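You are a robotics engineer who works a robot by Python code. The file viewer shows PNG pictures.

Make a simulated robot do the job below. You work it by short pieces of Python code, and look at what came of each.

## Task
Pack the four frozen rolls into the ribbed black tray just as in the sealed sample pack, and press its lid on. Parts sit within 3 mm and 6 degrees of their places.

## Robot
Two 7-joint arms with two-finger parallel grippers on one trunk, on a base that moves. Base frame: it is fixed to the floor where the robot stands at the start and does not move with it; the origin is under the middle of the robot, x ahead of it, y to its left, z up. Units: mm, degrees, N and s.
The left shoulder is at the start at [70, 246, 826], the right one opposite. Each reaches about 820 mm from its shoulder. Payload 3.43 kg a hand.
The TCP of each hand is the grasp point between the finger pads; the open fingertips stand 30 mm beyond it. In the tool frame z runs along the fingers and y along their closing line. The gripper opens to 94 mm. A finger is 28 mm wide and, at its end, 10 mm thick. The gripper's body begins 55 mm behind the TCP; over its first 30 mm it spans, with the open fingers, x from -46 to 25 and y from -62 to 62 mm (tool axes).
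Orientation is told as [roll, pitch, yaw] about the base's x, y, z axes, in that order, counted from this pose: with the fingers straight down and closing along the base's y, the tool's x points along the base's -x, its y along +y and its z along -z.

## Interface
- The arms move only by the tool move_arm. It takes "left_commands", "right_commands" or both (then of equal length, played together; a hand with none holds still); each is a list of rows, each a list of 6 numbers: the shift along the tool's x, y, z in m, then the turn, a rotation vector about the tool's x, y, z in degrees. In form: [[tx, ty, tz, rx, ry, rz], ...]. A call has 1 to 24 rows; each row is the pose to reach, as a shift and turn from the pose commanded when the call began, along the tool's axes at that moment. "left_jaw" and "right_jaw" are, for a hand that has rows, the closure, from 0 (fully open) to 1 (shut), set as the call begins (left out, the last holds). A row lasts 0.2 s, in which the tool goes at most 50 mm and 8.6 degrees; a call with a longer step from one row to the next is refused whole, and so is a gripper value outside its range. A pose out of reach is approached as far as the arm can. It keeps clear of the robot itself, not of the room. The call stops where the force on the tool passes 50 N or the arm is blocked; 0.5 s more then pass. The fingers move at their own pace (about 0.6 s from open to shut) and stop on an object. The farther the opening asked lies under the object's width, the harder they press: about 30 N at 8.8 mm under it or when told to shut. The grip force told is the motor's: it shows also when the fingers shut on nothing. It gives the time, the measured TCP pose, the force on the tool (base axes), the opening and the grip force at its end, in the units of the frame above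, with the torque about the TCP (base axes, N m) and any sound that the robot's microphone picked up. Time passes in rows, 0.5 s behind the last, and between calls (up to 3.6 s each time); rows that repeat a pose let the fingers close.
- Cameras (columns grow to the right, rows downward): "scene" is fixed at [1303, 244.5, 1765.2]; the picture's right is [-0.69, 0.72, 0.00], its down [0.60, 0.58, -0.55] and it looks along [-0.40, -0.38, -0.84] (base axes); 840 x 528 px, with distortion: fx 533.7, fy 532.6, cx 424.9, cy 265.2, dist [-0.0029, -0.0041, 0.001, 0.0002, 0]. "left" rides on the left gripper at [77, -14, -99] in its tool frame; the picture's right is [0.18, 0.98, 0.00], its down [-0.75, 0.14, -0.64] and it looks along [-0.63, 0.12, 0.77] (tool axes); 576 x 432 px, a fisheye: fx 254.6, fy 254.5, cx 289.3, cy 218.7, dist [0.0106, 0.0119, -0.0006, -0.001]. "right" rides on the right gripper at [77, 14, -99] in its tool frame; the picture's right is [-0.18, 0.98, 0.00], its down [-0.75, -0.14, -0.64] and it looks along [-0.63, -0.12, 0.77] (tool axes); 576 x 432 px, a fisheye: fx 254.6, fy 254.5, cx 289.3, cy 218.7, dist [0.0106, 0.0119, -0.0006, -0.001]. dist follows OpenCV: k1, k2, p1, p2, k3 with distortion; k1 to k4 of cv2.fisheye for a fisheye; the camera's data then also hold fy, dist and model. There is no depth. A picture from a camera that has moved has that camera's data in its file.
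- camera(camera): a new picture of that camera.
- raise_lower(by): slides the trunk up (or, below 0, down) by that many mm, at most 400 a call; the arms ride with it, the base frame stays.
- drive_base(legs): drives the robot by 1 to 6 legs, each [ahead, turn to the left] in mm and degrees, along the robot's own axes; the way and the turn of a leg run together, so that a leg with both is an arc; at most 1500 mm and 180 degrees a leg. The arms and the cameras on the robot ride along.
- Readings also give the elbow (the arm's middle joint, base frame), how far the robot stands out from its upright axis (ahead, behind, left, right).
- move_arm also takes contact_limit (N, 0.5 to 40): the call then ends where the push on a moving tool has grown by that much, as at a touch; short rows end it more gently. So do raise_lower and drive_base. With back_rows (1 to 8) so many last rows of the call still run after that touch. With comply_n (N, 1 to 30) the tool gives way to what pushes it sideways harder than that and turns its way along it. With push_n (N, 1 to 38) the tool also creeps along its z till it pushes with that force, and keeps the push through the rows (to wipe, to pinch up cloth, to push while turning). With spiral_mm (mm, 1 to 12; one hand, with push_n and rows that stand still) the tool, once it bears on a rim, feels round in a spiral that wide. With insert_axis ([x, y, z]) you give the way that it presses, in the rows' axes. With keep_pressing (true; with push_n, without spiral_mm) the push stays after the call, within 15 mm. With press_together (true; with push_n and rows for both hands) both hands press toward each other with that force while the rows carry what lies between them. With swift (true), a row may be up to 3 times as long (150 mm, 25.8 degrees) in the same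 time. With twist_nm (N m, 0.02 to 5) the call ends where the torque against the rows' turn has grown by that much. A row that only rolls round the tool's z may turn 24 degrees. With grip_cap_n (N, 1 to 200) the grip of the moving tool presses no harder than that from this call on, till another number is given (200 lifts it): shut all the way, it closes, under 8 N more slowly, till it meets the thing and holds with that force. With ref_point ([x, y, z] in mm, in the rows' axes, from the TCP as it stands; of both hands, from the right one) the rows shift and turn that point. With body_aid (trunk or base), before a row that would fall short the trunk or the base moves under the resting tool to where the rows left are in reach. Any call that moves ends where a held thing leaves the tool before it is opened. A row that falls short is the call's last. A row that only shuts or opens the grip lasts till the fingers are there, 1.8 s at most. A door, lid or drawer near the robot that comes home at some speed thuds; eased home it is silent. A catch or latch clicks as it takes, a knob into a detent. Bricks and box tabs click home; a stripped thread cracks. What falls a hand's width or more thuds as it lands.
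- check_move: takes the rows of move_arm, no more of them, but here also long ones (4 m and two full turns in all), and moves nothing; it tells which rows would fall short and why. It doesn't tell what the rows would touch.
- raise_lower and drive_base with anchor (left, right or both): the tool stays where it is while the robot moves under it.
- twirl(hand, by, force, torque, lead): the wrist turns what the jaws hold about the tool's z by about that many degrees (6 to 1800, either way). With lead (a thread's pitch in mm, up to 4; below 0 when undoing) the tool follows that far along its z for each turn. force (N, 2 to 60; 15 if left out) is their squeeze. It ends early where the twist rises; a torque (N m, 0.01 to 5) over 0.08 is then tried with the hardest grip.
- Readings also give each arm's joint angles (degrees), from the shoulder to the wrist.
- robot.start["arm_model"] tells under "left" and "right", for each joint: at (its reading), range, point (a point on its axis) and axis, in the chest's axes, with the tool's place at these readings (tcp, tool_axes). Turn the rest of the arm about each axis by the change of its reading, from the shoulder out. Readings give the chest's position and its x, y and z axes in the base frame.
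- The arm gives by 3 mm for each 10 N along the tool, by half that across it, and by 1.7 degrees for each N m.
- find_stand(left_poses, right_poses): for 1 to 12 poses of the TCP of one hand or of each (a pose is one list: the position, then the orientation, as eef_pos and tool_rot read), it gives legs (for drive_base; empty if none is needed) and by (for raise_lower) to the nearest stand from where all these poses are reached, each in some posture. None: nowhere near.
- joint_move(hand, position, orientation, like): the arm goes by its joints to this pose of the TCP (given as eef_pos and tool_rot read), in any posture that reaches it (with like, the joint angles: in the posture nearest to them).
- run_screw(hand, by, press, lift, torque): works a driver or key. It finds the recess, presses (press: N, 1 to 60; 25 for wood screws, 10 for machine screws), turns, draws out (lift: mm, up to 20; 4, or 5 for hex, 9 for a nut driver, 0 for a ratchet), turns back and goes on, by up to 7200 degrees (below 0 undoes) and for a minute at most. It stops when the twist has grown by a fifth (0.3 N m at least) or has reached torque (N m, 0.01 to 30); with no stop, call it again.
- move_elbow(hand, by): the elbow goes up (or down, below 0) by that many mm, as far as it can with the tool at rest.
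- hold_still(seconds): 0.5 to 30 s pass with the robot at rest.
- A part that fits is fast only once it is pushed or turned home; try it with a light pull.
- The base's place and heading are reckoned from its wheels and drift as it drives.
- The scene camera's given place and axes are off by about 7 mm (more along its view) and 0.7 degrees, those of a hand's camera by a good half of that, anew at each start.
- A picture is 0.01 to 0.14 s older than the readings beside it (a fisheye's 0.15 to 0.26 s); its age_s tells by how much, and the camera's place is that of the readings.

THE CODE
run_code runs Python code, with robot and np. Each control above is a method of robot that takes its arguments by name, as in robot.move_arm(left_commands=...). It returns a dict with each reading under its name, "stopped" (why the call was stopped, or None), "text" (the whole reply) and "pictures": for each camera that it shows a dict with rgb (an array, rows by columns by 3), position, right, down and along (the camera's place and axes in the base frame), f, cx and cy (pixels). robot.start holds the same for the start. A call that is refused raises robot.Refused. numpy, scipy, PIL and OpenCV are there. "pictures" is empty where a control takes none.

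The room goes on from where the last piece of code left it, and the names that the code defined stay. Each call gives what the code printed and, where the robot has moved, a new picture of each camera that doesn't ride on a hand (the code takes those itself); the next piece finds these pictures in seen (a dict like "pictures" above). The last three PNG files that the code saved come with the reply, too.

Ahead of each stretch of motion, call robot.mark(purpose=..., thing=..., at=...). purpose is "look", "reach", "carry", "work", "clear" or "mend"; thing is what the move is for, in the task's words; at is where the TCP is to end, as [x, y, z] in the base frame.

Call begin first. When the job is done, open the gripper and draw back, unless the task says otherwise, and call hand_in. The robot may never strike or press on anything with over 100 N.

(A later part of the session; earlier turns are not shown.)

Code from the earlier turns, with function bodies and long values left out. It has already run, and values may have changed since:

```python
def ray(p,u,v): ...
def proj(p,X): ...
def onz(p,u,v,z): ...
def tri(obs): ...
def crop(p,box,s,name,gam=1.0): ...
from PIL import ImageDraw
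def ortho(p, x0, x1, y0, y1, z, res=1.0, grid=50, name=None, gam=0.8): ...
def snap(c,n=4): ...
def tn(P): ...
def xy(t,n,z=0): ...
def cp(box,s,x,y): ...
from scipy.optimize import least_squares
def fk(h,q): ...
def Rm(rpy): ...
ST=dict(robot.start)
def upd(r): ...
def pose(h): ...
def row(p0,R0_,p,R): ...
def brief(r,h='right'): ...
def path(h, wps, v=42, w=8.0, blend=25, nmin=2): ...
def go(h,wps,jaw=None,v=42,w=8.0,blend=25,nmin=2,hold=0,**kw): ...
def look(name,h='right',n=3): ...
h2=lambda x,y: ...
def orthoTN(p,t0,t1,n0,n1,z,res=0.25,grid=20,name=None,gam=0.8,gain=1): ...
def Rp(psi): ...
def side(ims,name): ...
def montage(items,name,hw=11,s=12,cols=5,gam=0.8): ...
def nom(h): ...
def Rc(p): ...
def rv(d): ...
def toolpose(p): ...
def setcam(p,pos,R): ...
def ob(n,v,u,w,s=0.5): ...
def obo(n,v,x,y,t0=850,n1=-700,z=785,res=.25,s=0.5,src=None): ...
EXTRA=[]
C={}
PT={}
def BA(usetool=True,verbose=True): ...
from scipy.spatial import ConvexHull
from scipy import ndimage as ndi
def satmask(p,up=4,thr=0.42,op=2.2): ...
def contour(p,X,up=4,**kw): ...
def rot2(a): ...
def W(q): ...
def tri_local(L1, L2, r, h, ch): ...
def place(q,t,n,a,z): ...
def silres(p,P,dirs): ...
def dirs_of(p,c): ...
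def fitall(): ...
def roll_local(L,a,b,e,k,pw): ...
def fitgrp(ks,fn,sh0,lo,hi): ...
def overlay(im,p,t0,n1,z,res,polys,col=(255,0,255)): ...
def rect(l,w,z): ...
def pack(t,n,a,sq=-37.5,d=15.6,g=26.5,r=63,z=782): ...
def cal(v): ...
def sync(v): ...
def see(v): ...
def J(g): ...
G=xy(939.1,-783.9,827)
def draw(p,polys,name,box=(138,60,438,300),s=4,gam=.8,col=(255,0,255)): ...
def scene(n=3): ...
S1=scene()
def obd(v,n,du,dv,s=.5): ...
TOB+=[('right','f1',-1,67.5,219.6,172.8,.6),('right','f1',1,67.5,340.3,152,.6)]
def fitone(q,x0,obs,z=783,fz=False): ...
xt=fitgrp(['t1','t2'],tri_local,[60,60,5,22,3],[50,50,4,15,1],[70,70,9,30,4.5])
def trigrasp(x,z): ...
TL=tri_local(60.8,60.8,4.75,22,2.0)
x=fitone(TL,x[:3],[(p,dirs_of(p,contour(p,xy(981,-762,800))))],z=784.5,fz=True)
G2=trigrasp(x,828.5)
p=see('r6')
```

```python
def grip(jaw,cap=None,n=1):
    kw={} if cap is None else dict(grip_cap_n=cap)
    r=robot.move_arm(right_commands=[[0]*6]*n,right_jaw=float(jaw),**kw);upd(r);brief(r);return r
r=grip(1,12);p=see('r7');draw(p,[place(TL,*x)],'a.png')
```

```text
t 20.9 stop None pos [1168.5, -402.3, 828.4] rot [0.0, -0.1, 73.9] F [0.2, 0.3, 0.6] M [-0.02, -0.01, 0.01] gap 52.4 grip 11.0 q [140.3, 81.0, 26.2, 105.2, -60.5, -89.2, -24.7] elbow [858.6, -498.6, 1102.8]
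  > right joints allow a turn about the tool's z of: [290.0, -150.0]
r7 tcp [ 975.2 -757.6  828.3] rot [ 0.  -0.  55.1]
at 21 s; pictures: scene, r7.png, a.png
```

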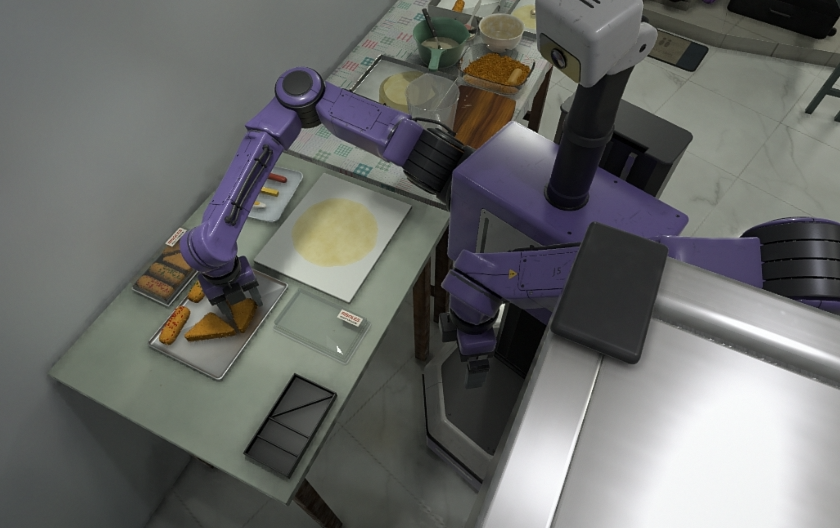

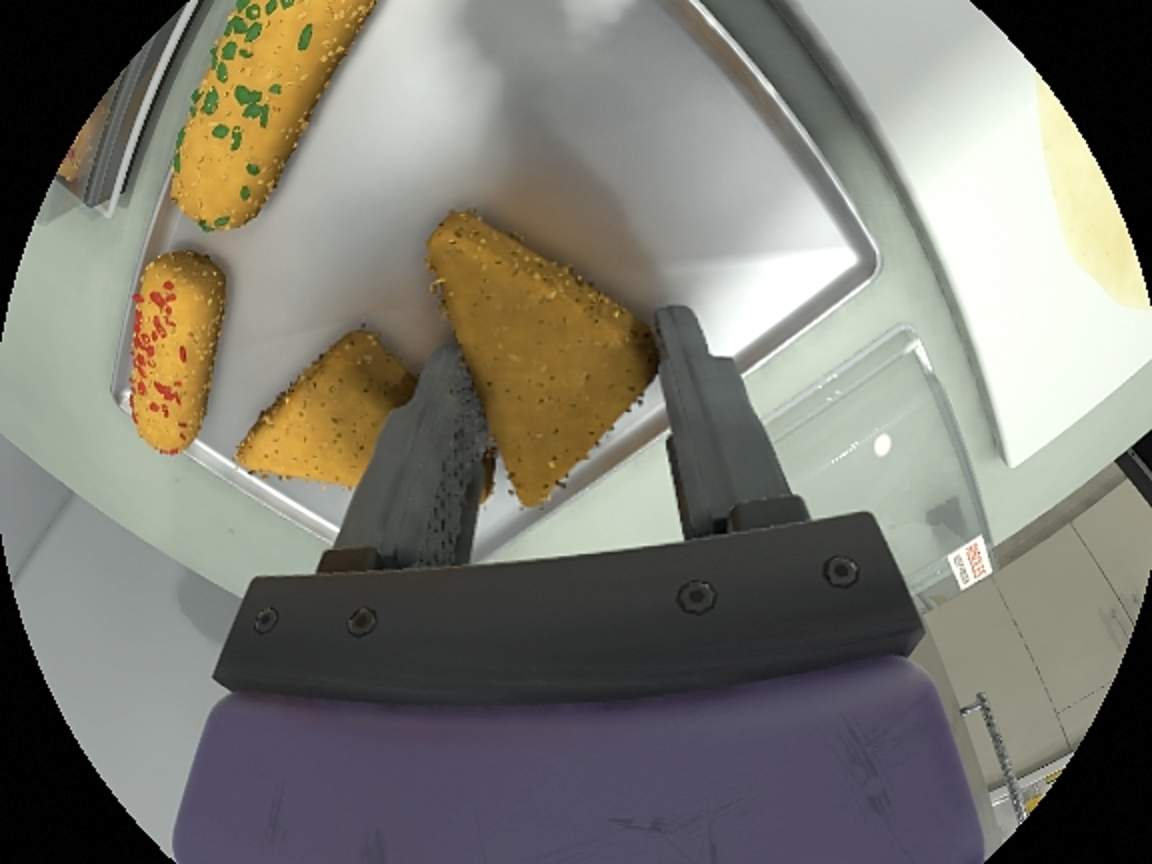

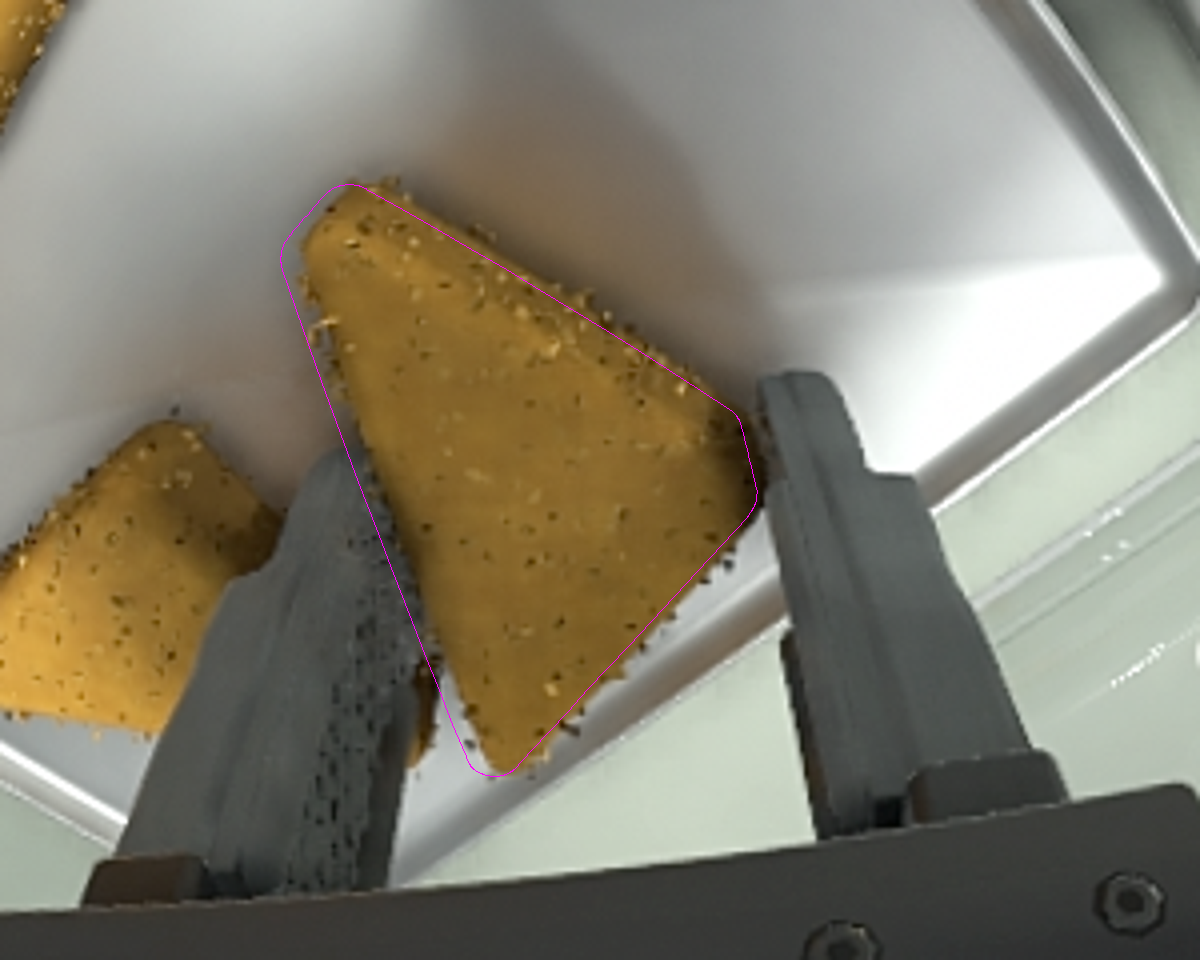

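```python
P0,Rq=pose('right')
robot.mark(purpose='carry',thing='first triangular roll',at=list(xy(1122,-515,828)))
go('right',[(P0+[0,0,45],Rp(52)),(xy(1060,-640,895),Rp(3)),(xy(1122,-515,868),Rp(-45))],v=36,blend=22)
p=see('r8')
orthoTN(p,1040,1240,-600,-470,796,res=0.17,grid=10,gam=.5,name='a.png')
```

```text
t 24.4 stop None pos [1231.5, -125.7, 868.2] rot [0.2, -0.1, -26.3] F [0.1, 1.1, -1.3] M [-0.02, 0.01, 0.01] gap 52.4 grip 11.3 q [131.9, 22.2, 30.7, 98.0, -31.0, -62.6, 86.8] elbow [1011.6, -302.3, 1239.0]
  > right joints allow a turn about the tool's z of: [130.0, -290.0]
r8 tcp [1124.8 -516.1  868.1] rot [  0.3  -0.1 -45.2]
at 24 s; pictures: scene, r8.png, a.png
```

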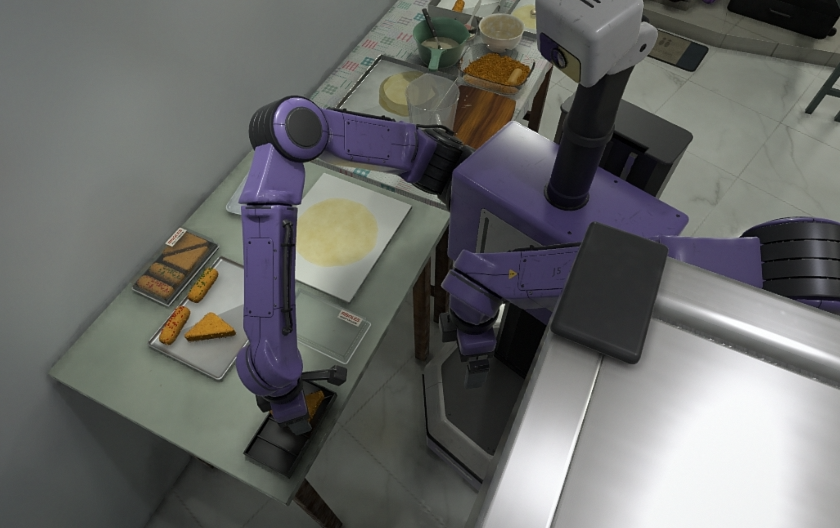

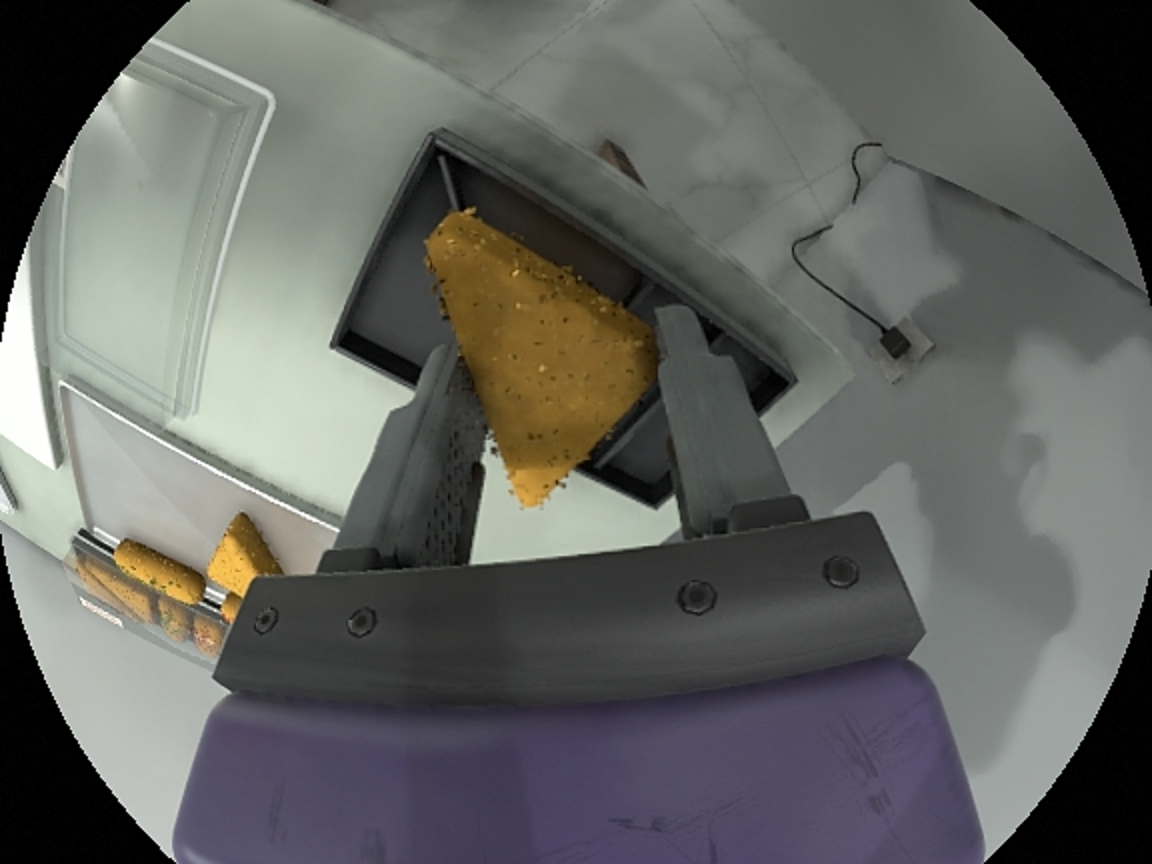

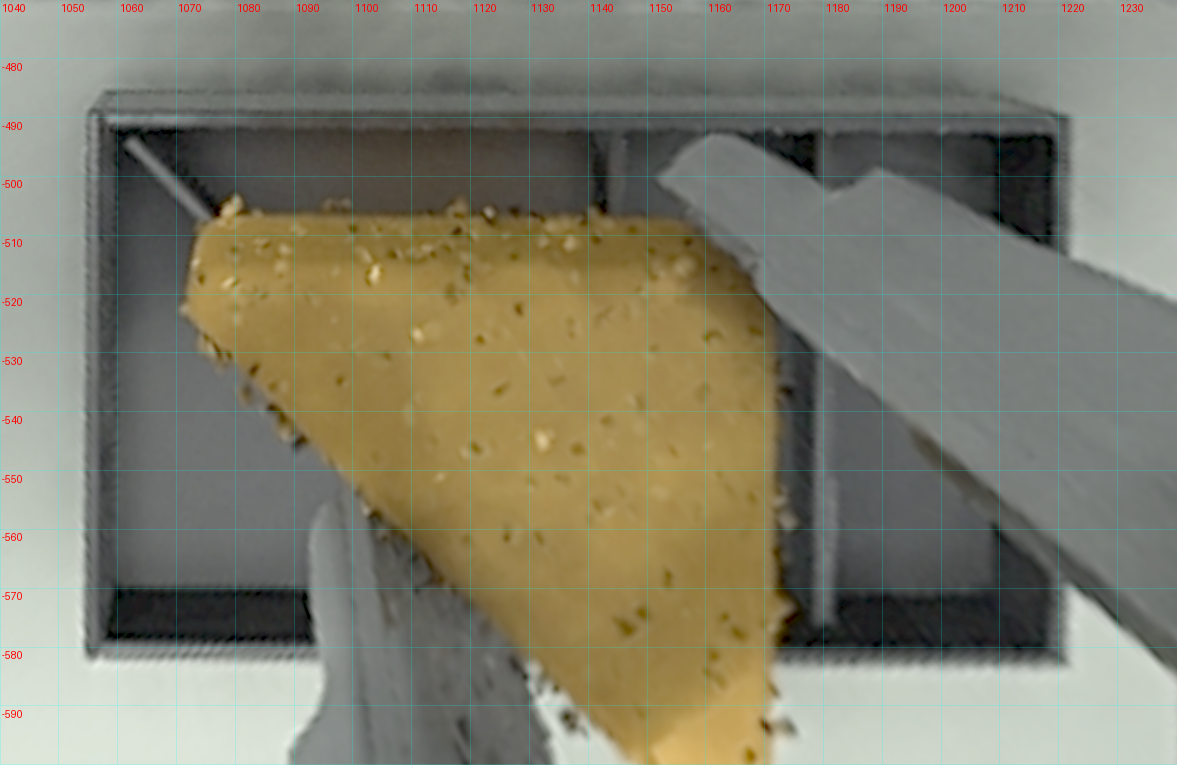

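```python
for n,a in dict(tr01=(87,110),tr00=(86,659),tr10=(1069,665),tr11=(1070,116),tr01b=(103,91)).items(): obo(n,'r8',*a,t0=1040,n1=-470,z=796,res=.17,src=C)
ob('tr00','S',294.2,372.3,.6);ob('tr11','S',288.2,478,1)
EXTRA[:]=[lambda X:np.array([X['tr00'][2]-X['tr01'][2],X['tr10'][2]-X['tr01'][2],X['tr11'][2]-X['tr01'][2],X['board'][2]-X['boardb'][2]])/.3]
s=BA(True,True)
p=C['r8'];sync('r8')
xh=fitone(TL,[1120,-521,45],[(p,dirs_of(p,contour(p,xy(1120,-521,840))))],z=824.5,fz=True)
print(tn(p['tcp']))
draw(p,[place(TL,*xh)],'b.png')
orthoTN(p,1040,1240,-600,-470,PT['tr00'][2],res=0.17,grid=10,gam=.5,name='a.png')
orthoTN(p,860,1040,-720,-480,810,res=0.2,grid=10,gam=1.3,name='c.png')
```

```text
cost 33.2 n 121
he right [2.75, -2.47, 6.43, -0.2, 0.37, 0.15] sd [0.35, 0.53, 0.69, 0.14, 0.12, 0.09]
left [2.78, -2.12, -5.77, 0.45, 0.27, -0.42] scene [-3.04, 1.75, 6.67, 0.33, -0.02, -0.27] tool [ 13.3  29.8 -13.3  29.9  24.2  38.4 -62.8  21. ]
r1 rms 0.26 [] [0.3, 0.48, -0.04, -0.09, -0.07, 0.05]
l1 rms 0.3 [] [0.04, 0.05, -0.03, -0.01, 0.02, -0.02]
r2 rms 0.24 [] [-0.56, -0.12, -0.27, -0.03, 0.03, 0.01]
r3 rms 0.37 [] [1.09, -0.42, 0.25, 0.08, 0.02, 0.11]
S rms 0.51 [('tr11', array([-1.4, -1.3]))] 
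r4 rms 0.13 [] [-0.69, 0.33, -0.04, -0.05, -0.01, -0.14]
r8 rms 0.13 [] [-0.01, -0.32, 0.1, 0.02, 0.0, -0.04]
board [ 866.7 -816.5  788.5] [0.8 0.8 1. ]
boardb [ 868.5 -568.4  788.5] [0.7 0.7 1. ]
d1 [1052.  -855.4  806.3] [1.2 0.6 1.3]
d2 [1093.4 -846.3  803.7] [1.3 0.6 1.3]
d3 [1078.6 -866.8  807.3] [1.4 0.6 1.3]
d4 [1082.5 -859.5  808. ] [1.3 0.6 1.3]
g1 [ 950.  -863.6  805.8] [0.8 0.6 1.5]
g2 [ 985.1 -858.3  804. ] [0.9 0.5 1.4]
g3 [ 992.2 -857.6  803.6] [1.  0.5 1.3]
g4 [1002.3 -859.5  805.1] [1.  0.5 1.3]
g5 [ 975.7 -877.   807.1] [1.  0.6 1.5]
g6 [ 980.2 -870.   807.7] [1.  0.5 1.4]
g7 [ 934.2 -876.4  808.3] [0.8 0.6 1.6]
lab1 [ 918.7 -567.2  808.3] [0.7 0.6 1.5]
lab2 [ 898.2 -567.   808.2] [0.7 0.6 1.1]
lab3 [ 919.3 -516.9  808.3] [0.8 0.7 1.5]
lab4 [ 899.  -516.3  808.4] [0.8 0.9 1.2]
tab [ 1259.4 -1029.7   779.8] [2.7 2.1 2.5]
tr00 [1054.5 -583.3  795.1] [0.6 0.9 1.2]
tr00b [1054.1 -585.3  781. ] [0.9 0.9 2.3]
tr01 [1054.5 -489.5  795.1] [0.6 0.5 1.1]
tr01b [1054.5 -489.7  778.4] [0.6 0.5 1.2]
tr10 [1222.3 -583.6  795.2] [0.9 0.7 1.1]
tr11 [1222.6 -489.9  795.1] [1.1 0.7 1.2]
fit [1120.2 -520.8   45.1  825.4] inl 0.68
[1124.7 -516.4  868.2]
at 24 s; pictures: b.png, a.png, c.png
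```

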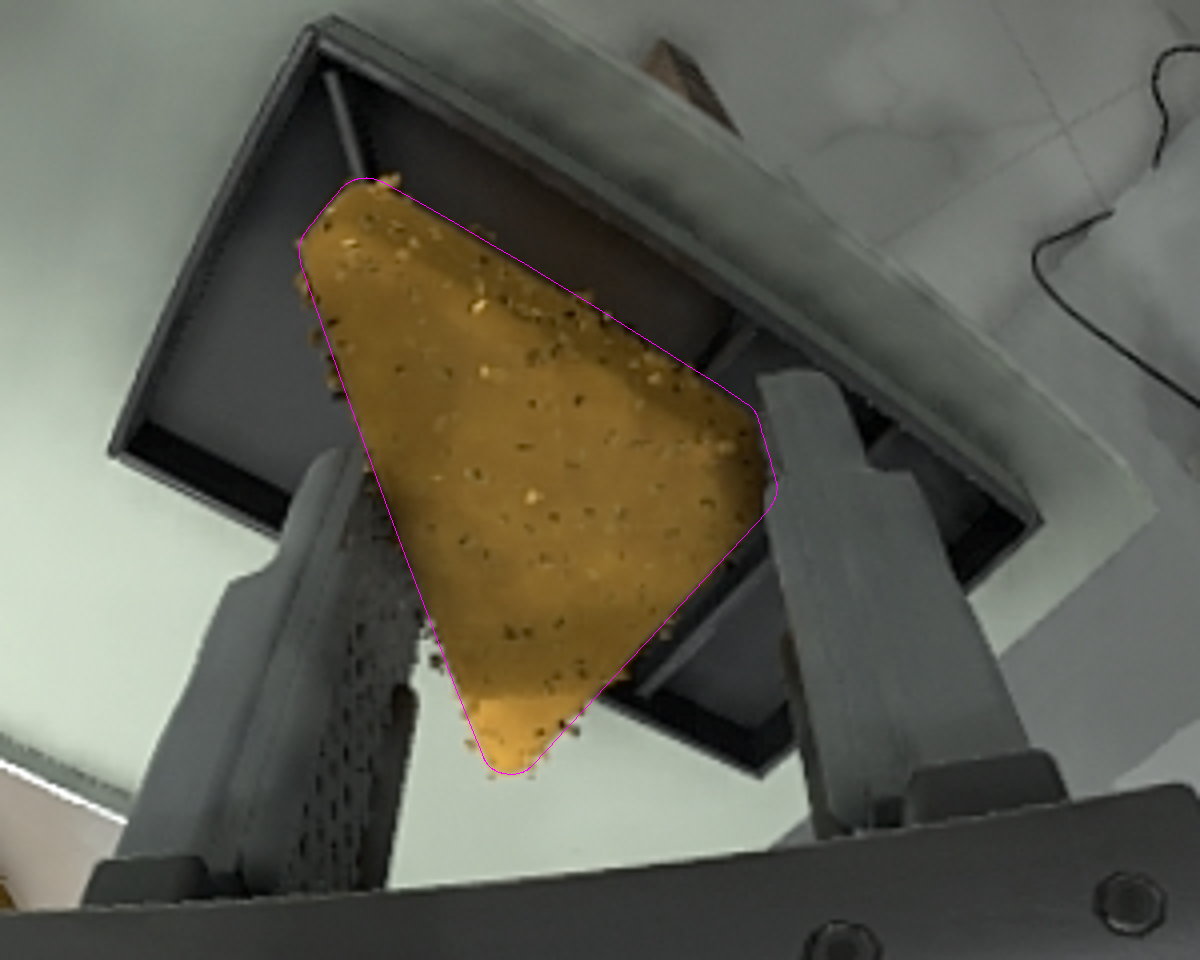

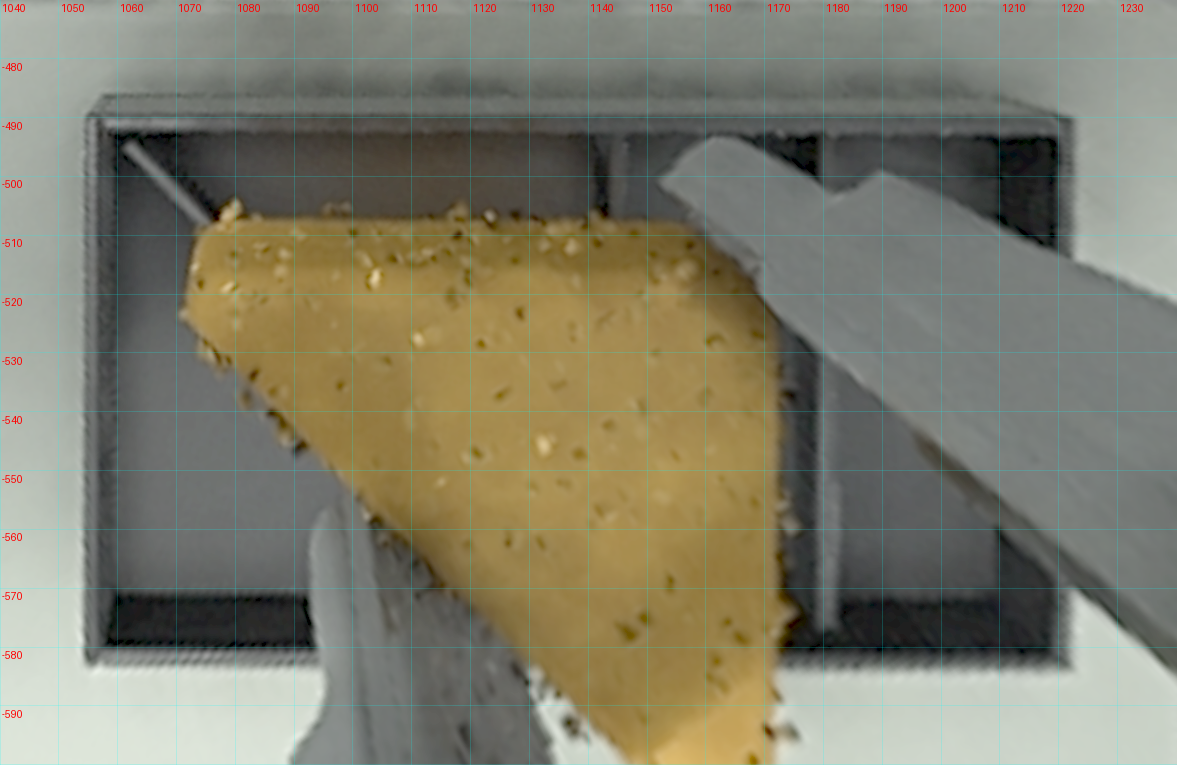

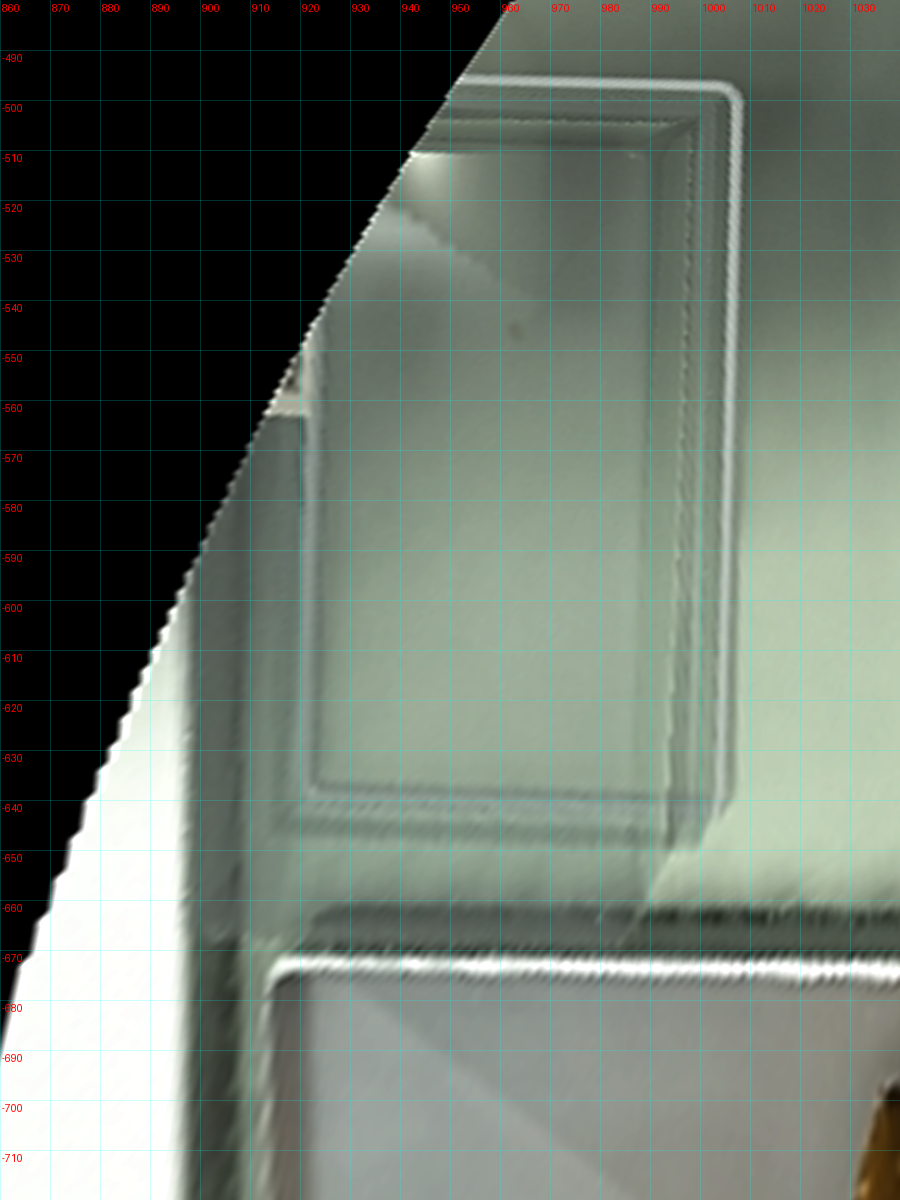

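```python
TRAY=[1138.5,-536.6,-0.1,0.]
def traypts(x): return np.vstack([place(rect(168,93.8,z),*x) for z in(779,795.1)])
def fittray(p,x0=None,zs=1.0,name=None):
    x=np.array(TRAY if x0 is None else x0,float);g=p['rgb'].astype(np.float32).mean(2);sat=(p['rgb'].max(2)-p['rgb'].min(2).astype(float))/(p['rgb'].max(2)+8.)
    for rng in(7,3):
        P=traypts(x);D=P-p['position'];P=P[ConvexHull(D[:,:2]/D[:,2:]).vertices];cen=proj(p,P.mean(0))[0];pts=[]
        for a,b in zip(P,np.roll(P,-1,0)):
            L=np.linalg.norm(b-a)
            if L<30: continue
            for f in np.arange(4,L-3,2.5)/L:
                u,u2=proj(p,[a+f*(b-a),a+(f+.01)*(b-a)]);d=(u2-u)/np.linalg.norm(u2-u);n=np.array([d[1],-d[0]])
                if n@(u-cen)<0:n=-n
                if not(8<u[0]<568 and 8<u[1]<300): continue
                ss=np.arange(-rng-3,rng+3.01,.25);q=u+ss[:,None]*n;pr=np.mean([ndi.map_coordinates(g,(q+k*d).T[::-1],order=1) for k in(-1,0,1)],0)
                gr=ndi.gaussian_filter1d(pr,2.5,order=1);i=12+np.argmax(gr[12:-12])
                if pr[i+10]-pr[i-8]>22 and pr[i+10]>1.35*pr[i-8] and ndi.map_coordinates(sat,q[[i-8,i+10]].T[::-1],order=1).max()<.35: pts.append(q[i])
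        pts=np.array(pts);d=dirs_of(p,pts)
        s=least_squares(lambda x:np.r_[silres(p,traypts(x),d),x[3]/zs*3],x,loss='cauchy',f_scale=.5);x=s.x
    print('tray',x.round(2).tolist(),'inl',(np.abs(s.fun)<.7).sum(),'/',len(pts))
    if name:
        im=crop(p,(0,0,576,330),2.2,name,.7);dd=ImageDraw.Draw(im)
        for (u,v),e in zip((pts+.5)*2.2,s.fun): dd.ellipse([u-1,v-1,u+1,v+1],fill=(0,255,0) if abs(e)<.7 else(255,0,0))
        im.save(name)
    return x
xt8=fittray(C['r8'])
go('right',[(xy(1123.9,-514.4,846),Rp(-45.2))],v=12)
p=see('r9');xt9=fittray(p,name='a.png')
xh=fitone(TL,[1120,-521,45],[(p,dirs_of(p,contour(p,xy(1120,-521,820))))],z=802.5,fz=True)
print('rel',xh[:3]-xt9[:3],tn(p['tcp'])[:2]-xt9[:2])
```

```text
tray [1138.24, -536.64, -0.25, 0.19] inl 78 / 83
t 25.7 stop None pos [1229.4, -123.7, 845.9] rot [-0.2, 0.2, -26.3] F [0.3, 0.6, -0.1] M [-0.04, 0.01, -0.01] gap 52.4 grip 11.4 q [129.0, 21.6, 30.8, 97.6, -33.4, -60.6, 87.4] elbow [1021.0, -297.8, 1228.5]
  > right joints allow a turn about the tool's z of: [130.0, -290.0]
r9 tcp [1123.9 -513.6  846.2] rot [ -0.2   0.1 -45.1]
tray [1138.23, -536.25, 0.24, -0.64] inl 84 / 88
fit [1118.7 -517.5   44.9  804.6] inl 0.6
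rel [-19.5  18.8  44.7] [-14.3  22.6]
at 26 s; pictures: scene, r9.png, a.png
```

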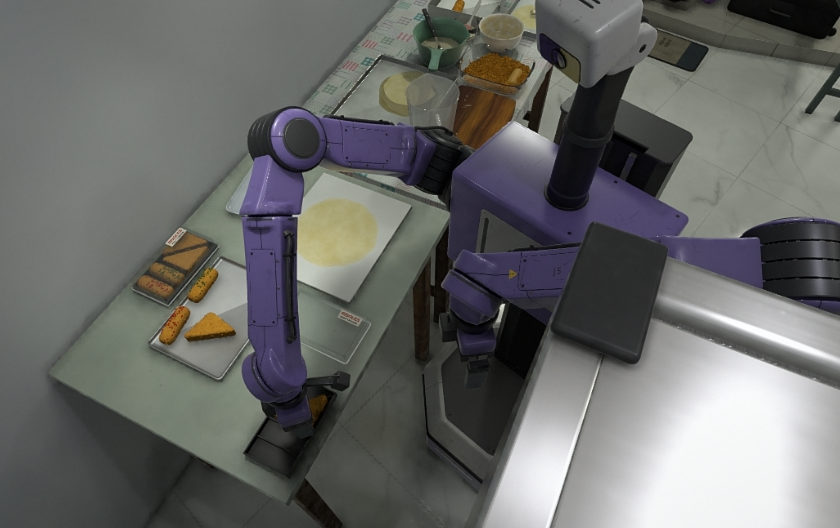

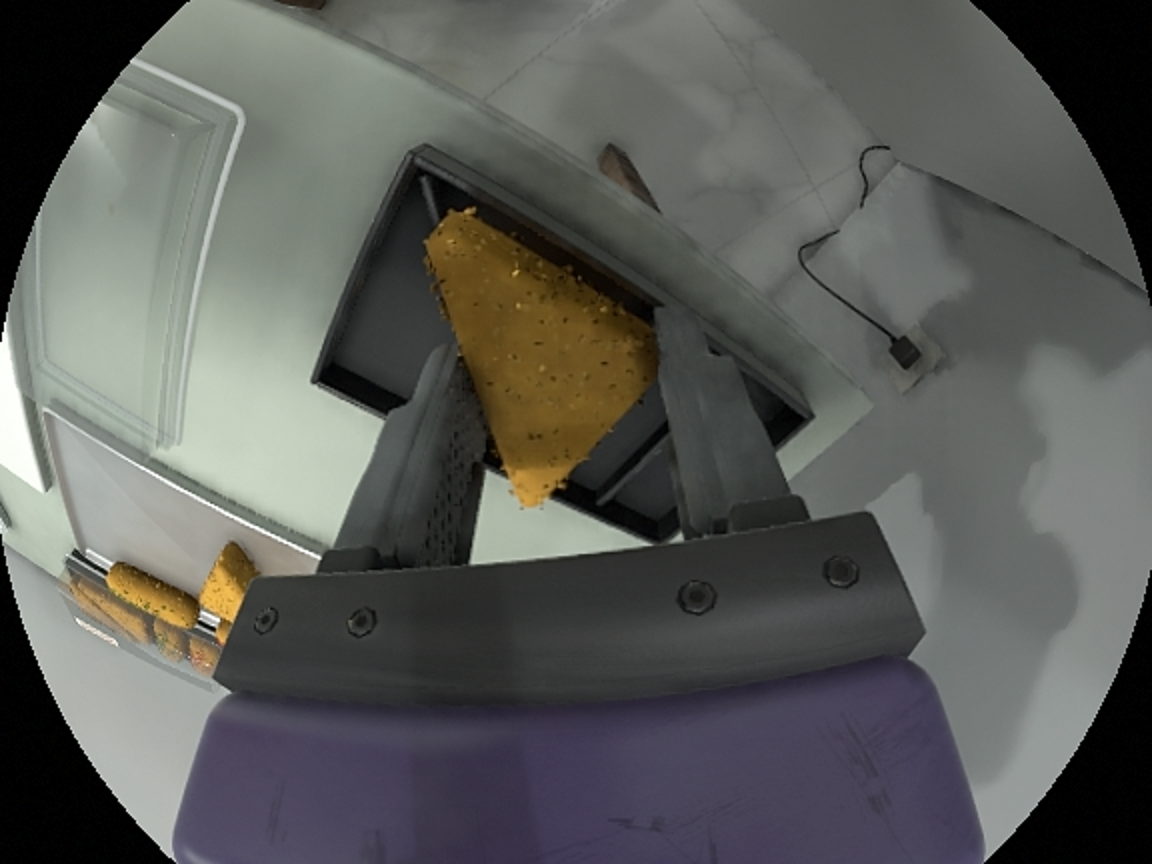

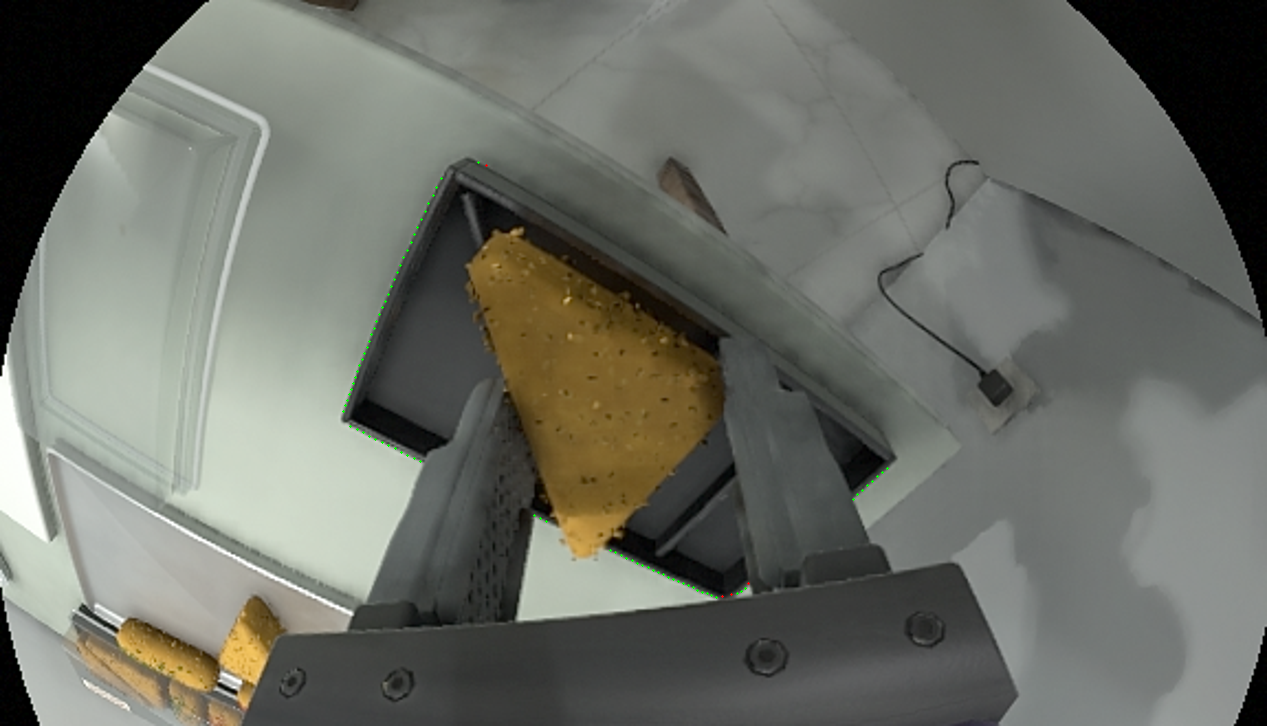

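```python
r=go('right',[(xy(1123.8,-514.3,827.5),Rp(-45))],v=9,contact_limit=3.5)
p=see('r10');x10=fittray(p)
print(tn(p['tcp'])[:2]-x10[:2])
orthoTN(p,1040,1240,-600,-470,795,res=0.17,grid=10,gam=.5,name='a.png')
```

```text
t 27.1 stop stopped in row 4 (right hand): the force on the tool changed by as much as was asked; the commanded pose now lies on the row's line, as far along as the tool got pos [1230.1, -123.9, 834.9] rot [-0.3, 0.0, -26.2] F [0.3, 0.2, -0.4] M [0.05, -0.02, -0.03] gap 52.4 grip 11.1 q [127.9, 21.0, 30.2, 97.2, -34.0, -59.1, 87.0] elbow [1024.5, -297.5, 1225.6]
  > right joints allow a turn about the tool's z of: [130.0, -290.0]
  > stopped in row 4 (right hand): the force on the tool changed by as much as was asked; the commanded pose now lies on the row's line, as far along as the tool got
r10 tcp [1123.7 -514.1  836. ] rot [ -0.2   0.1 -45.1]
tray [1137.97, -537.49, 0.33, 0.33] inl 74 / 81
[-14.3  23.4]
at 27 s; pictures: scene, r10.png, a.png
```

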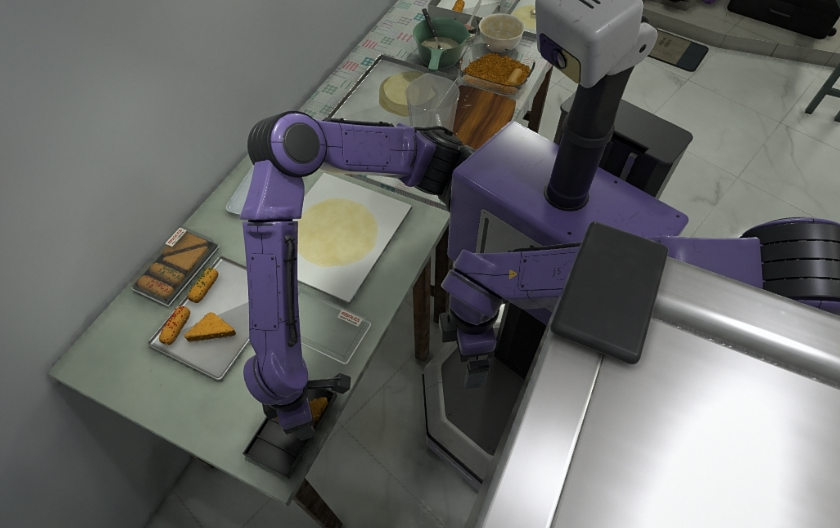

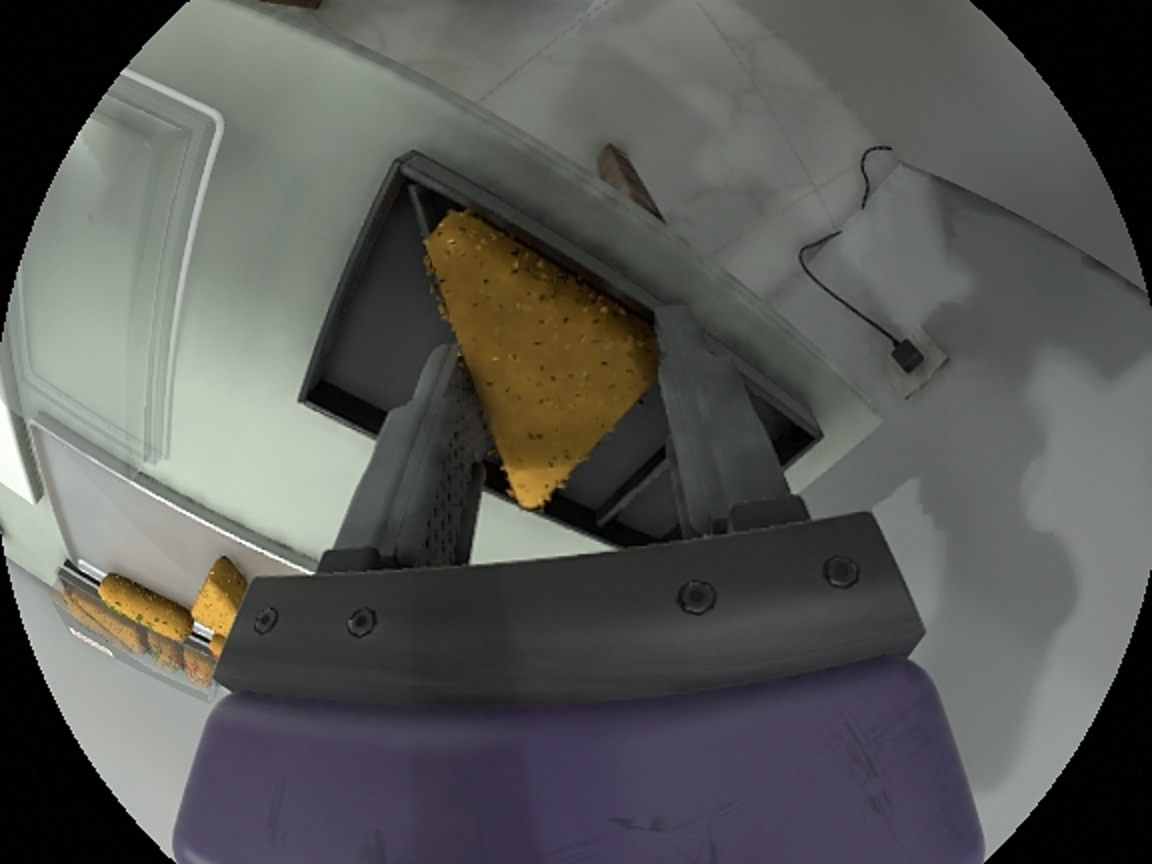

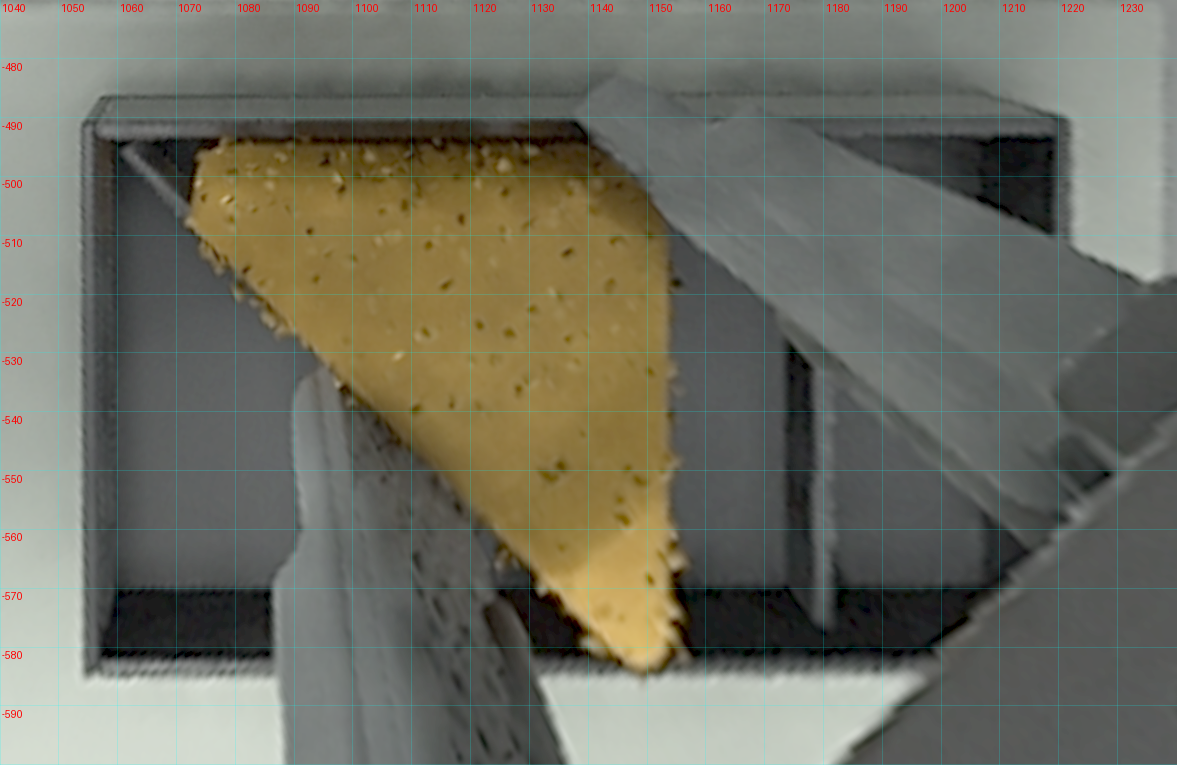

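```python
r=go('right',[(xy(1123.5,-515.6,834.5),Rp(-44.8)),(xy(1123.5,-515.6,828),Rp(-44.8))],v=4,blend=1,contact_limit=5)
p=see('r11');x11=fittray(p)
print(tn(p['tcp'])[:2]-x11[:2])
orthoTN(p,1040,1240,-600,-470,795,res=0.17,grid=10,gam=.5,name='a.png')
```

```text
t 29.2 stop None pos [1230.2, -126.5, 827.3] rot [0.3, -0.2, -26.3] F [-0.1, 0.0, 0.2] M [0.04, -0.02, 0.01] gap 52.4 grip 11.5 q [127.3, 21.2, 29.6, 97.6, -35.2, -57.2, 86.5] elbow [1024.6, -300.2, 1221.3]
  > right joints allow a turn about the tool's z of: [130.0, -280.0]
r11 tcp [1123.1 -516.1  827.7] rot [  0.3  -0.1 -45.1]
tray [1137.99, -537.34, 0.25, 0.41] inl 76 / 85
[-14.9  21.3]
at 29 s; pictures: scene, r11.png, a.png
```

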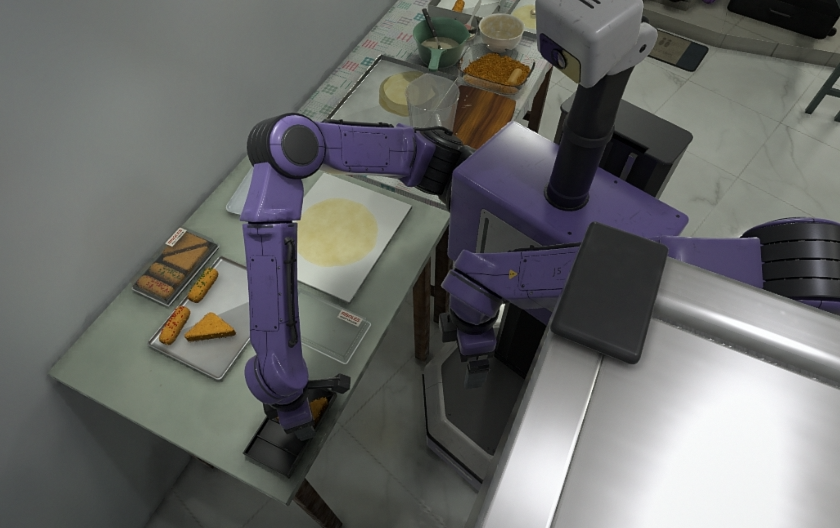

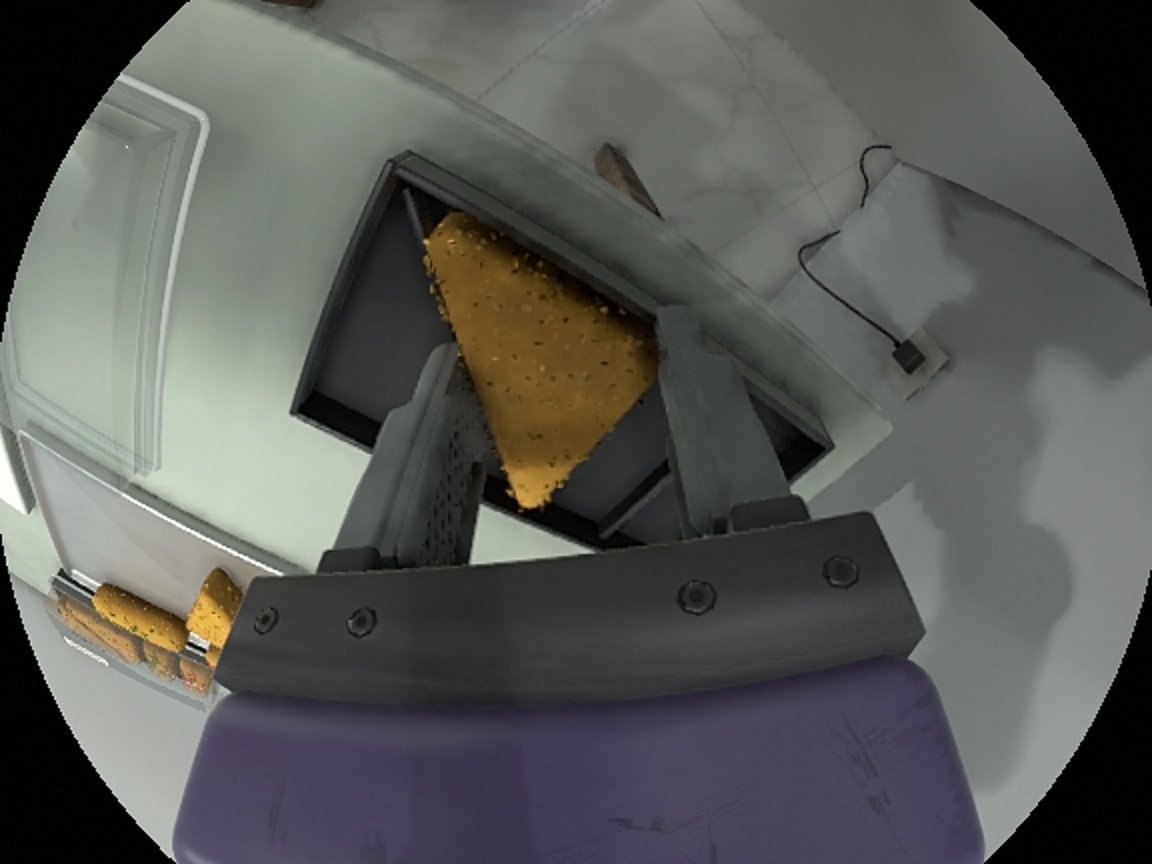

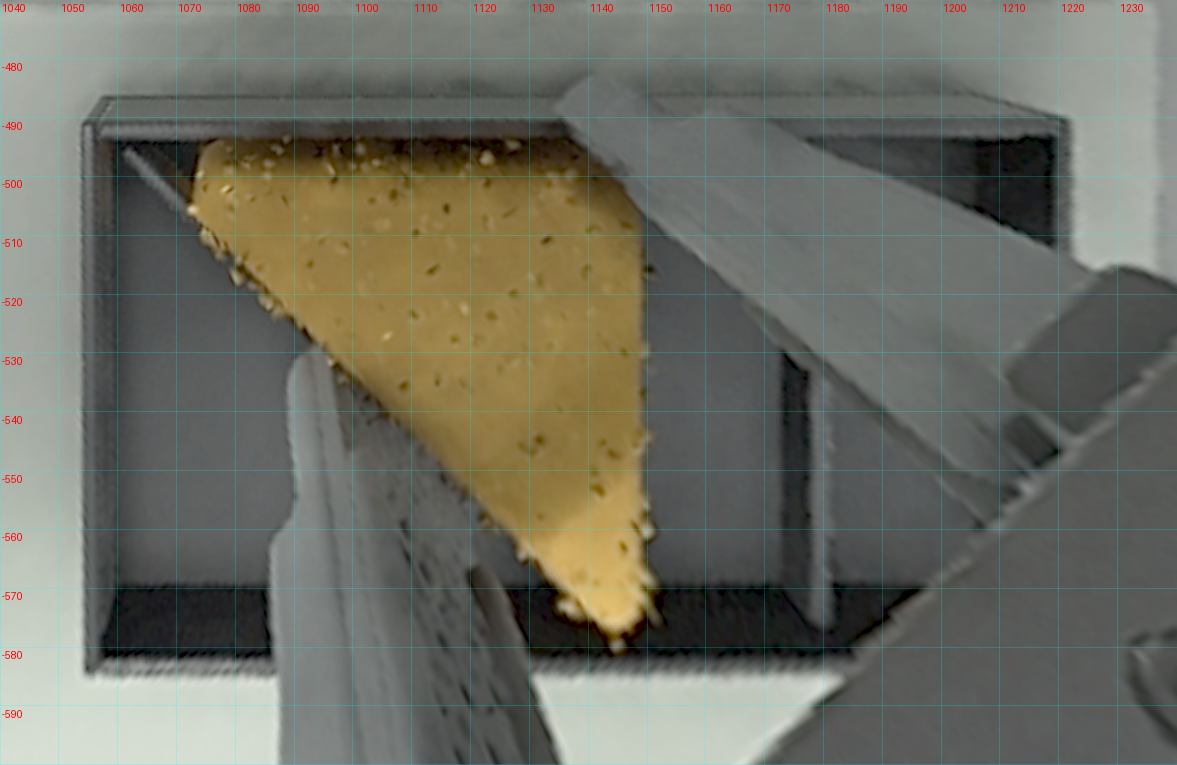

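```python
P0,Rq=pose('right')
robot.mark(purpose='clear',thing='first triangular roll',at=list(P0+[0,0,42]))
grip(J(64))
go('right',[(P0+[0,0,42],Rq)],v=25)
p=see('r12');x12=fittray(p)
xh=fitone(TL,[1119,-521,45],[(p,dirs_of(p,contour(p,xy(1120,-521,800))))],z=785,fz=False)
print('rel',xh[:3]-x12[:3])
im=orthoTN(p,1040,1240,-600,-470,795,res=0.17,grid=10,gam=.5);overlay(im,p,1040,-470,795,.17,[place(TL,*xh)]).save('a.png')
S1=scene();x2=fitone(TL,[1045,-792,213.8],[(S1,dirs_of(S1,contour(S1,xy(1045,-792,800))))],z=785)
```

```text
t 29.9 stop None pos [1230.2, -126.7, 827.3] rot [0.3, -0.1, -25.8] F [0.4, 0.3, 0.2] M [0.02, -0.01, 0.01] gap 64.3 grip 0.1 q [127.2, 21.4, 29.7, 97.6, -35.3, -57.2, 86.1] elbow [1024.6, -300.2, 1221.3]
  > right joints allow a turn about the tool's z of: [130.0, -280.0]
t 31.1 stop None pos [1228.7, -126.5, 869.0] rot [0.4, -0.1, -26.3] F [0.1, 1.1, -0.2] M [-0.02, 0.0, -0.01] gap 64.3 grip 0.2 q [132.6, 22.9, 30.8, 98.9, -31.2, -62.8, 87.1] elbow [1009.5, -307.7, 1241.9]
  > right joints allow a turn about the tool's z of: [130.0, -290.0]
r12 tcp [1122.2 -516.2  869.6] rot [  0.4  -0.1 -45.1]
tray [1141.83, -533.93, -0.46, 1.26] inl 95 / 113
fit [1120.6 -520.2   44.3  785. ] inl 0.55
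rel [-21.2  13.8  44.8]
fit [1044.8 -790.9  213.8  785. ] inl 0.97
at 31 s; pictures: scene, r12.png, a.png
```

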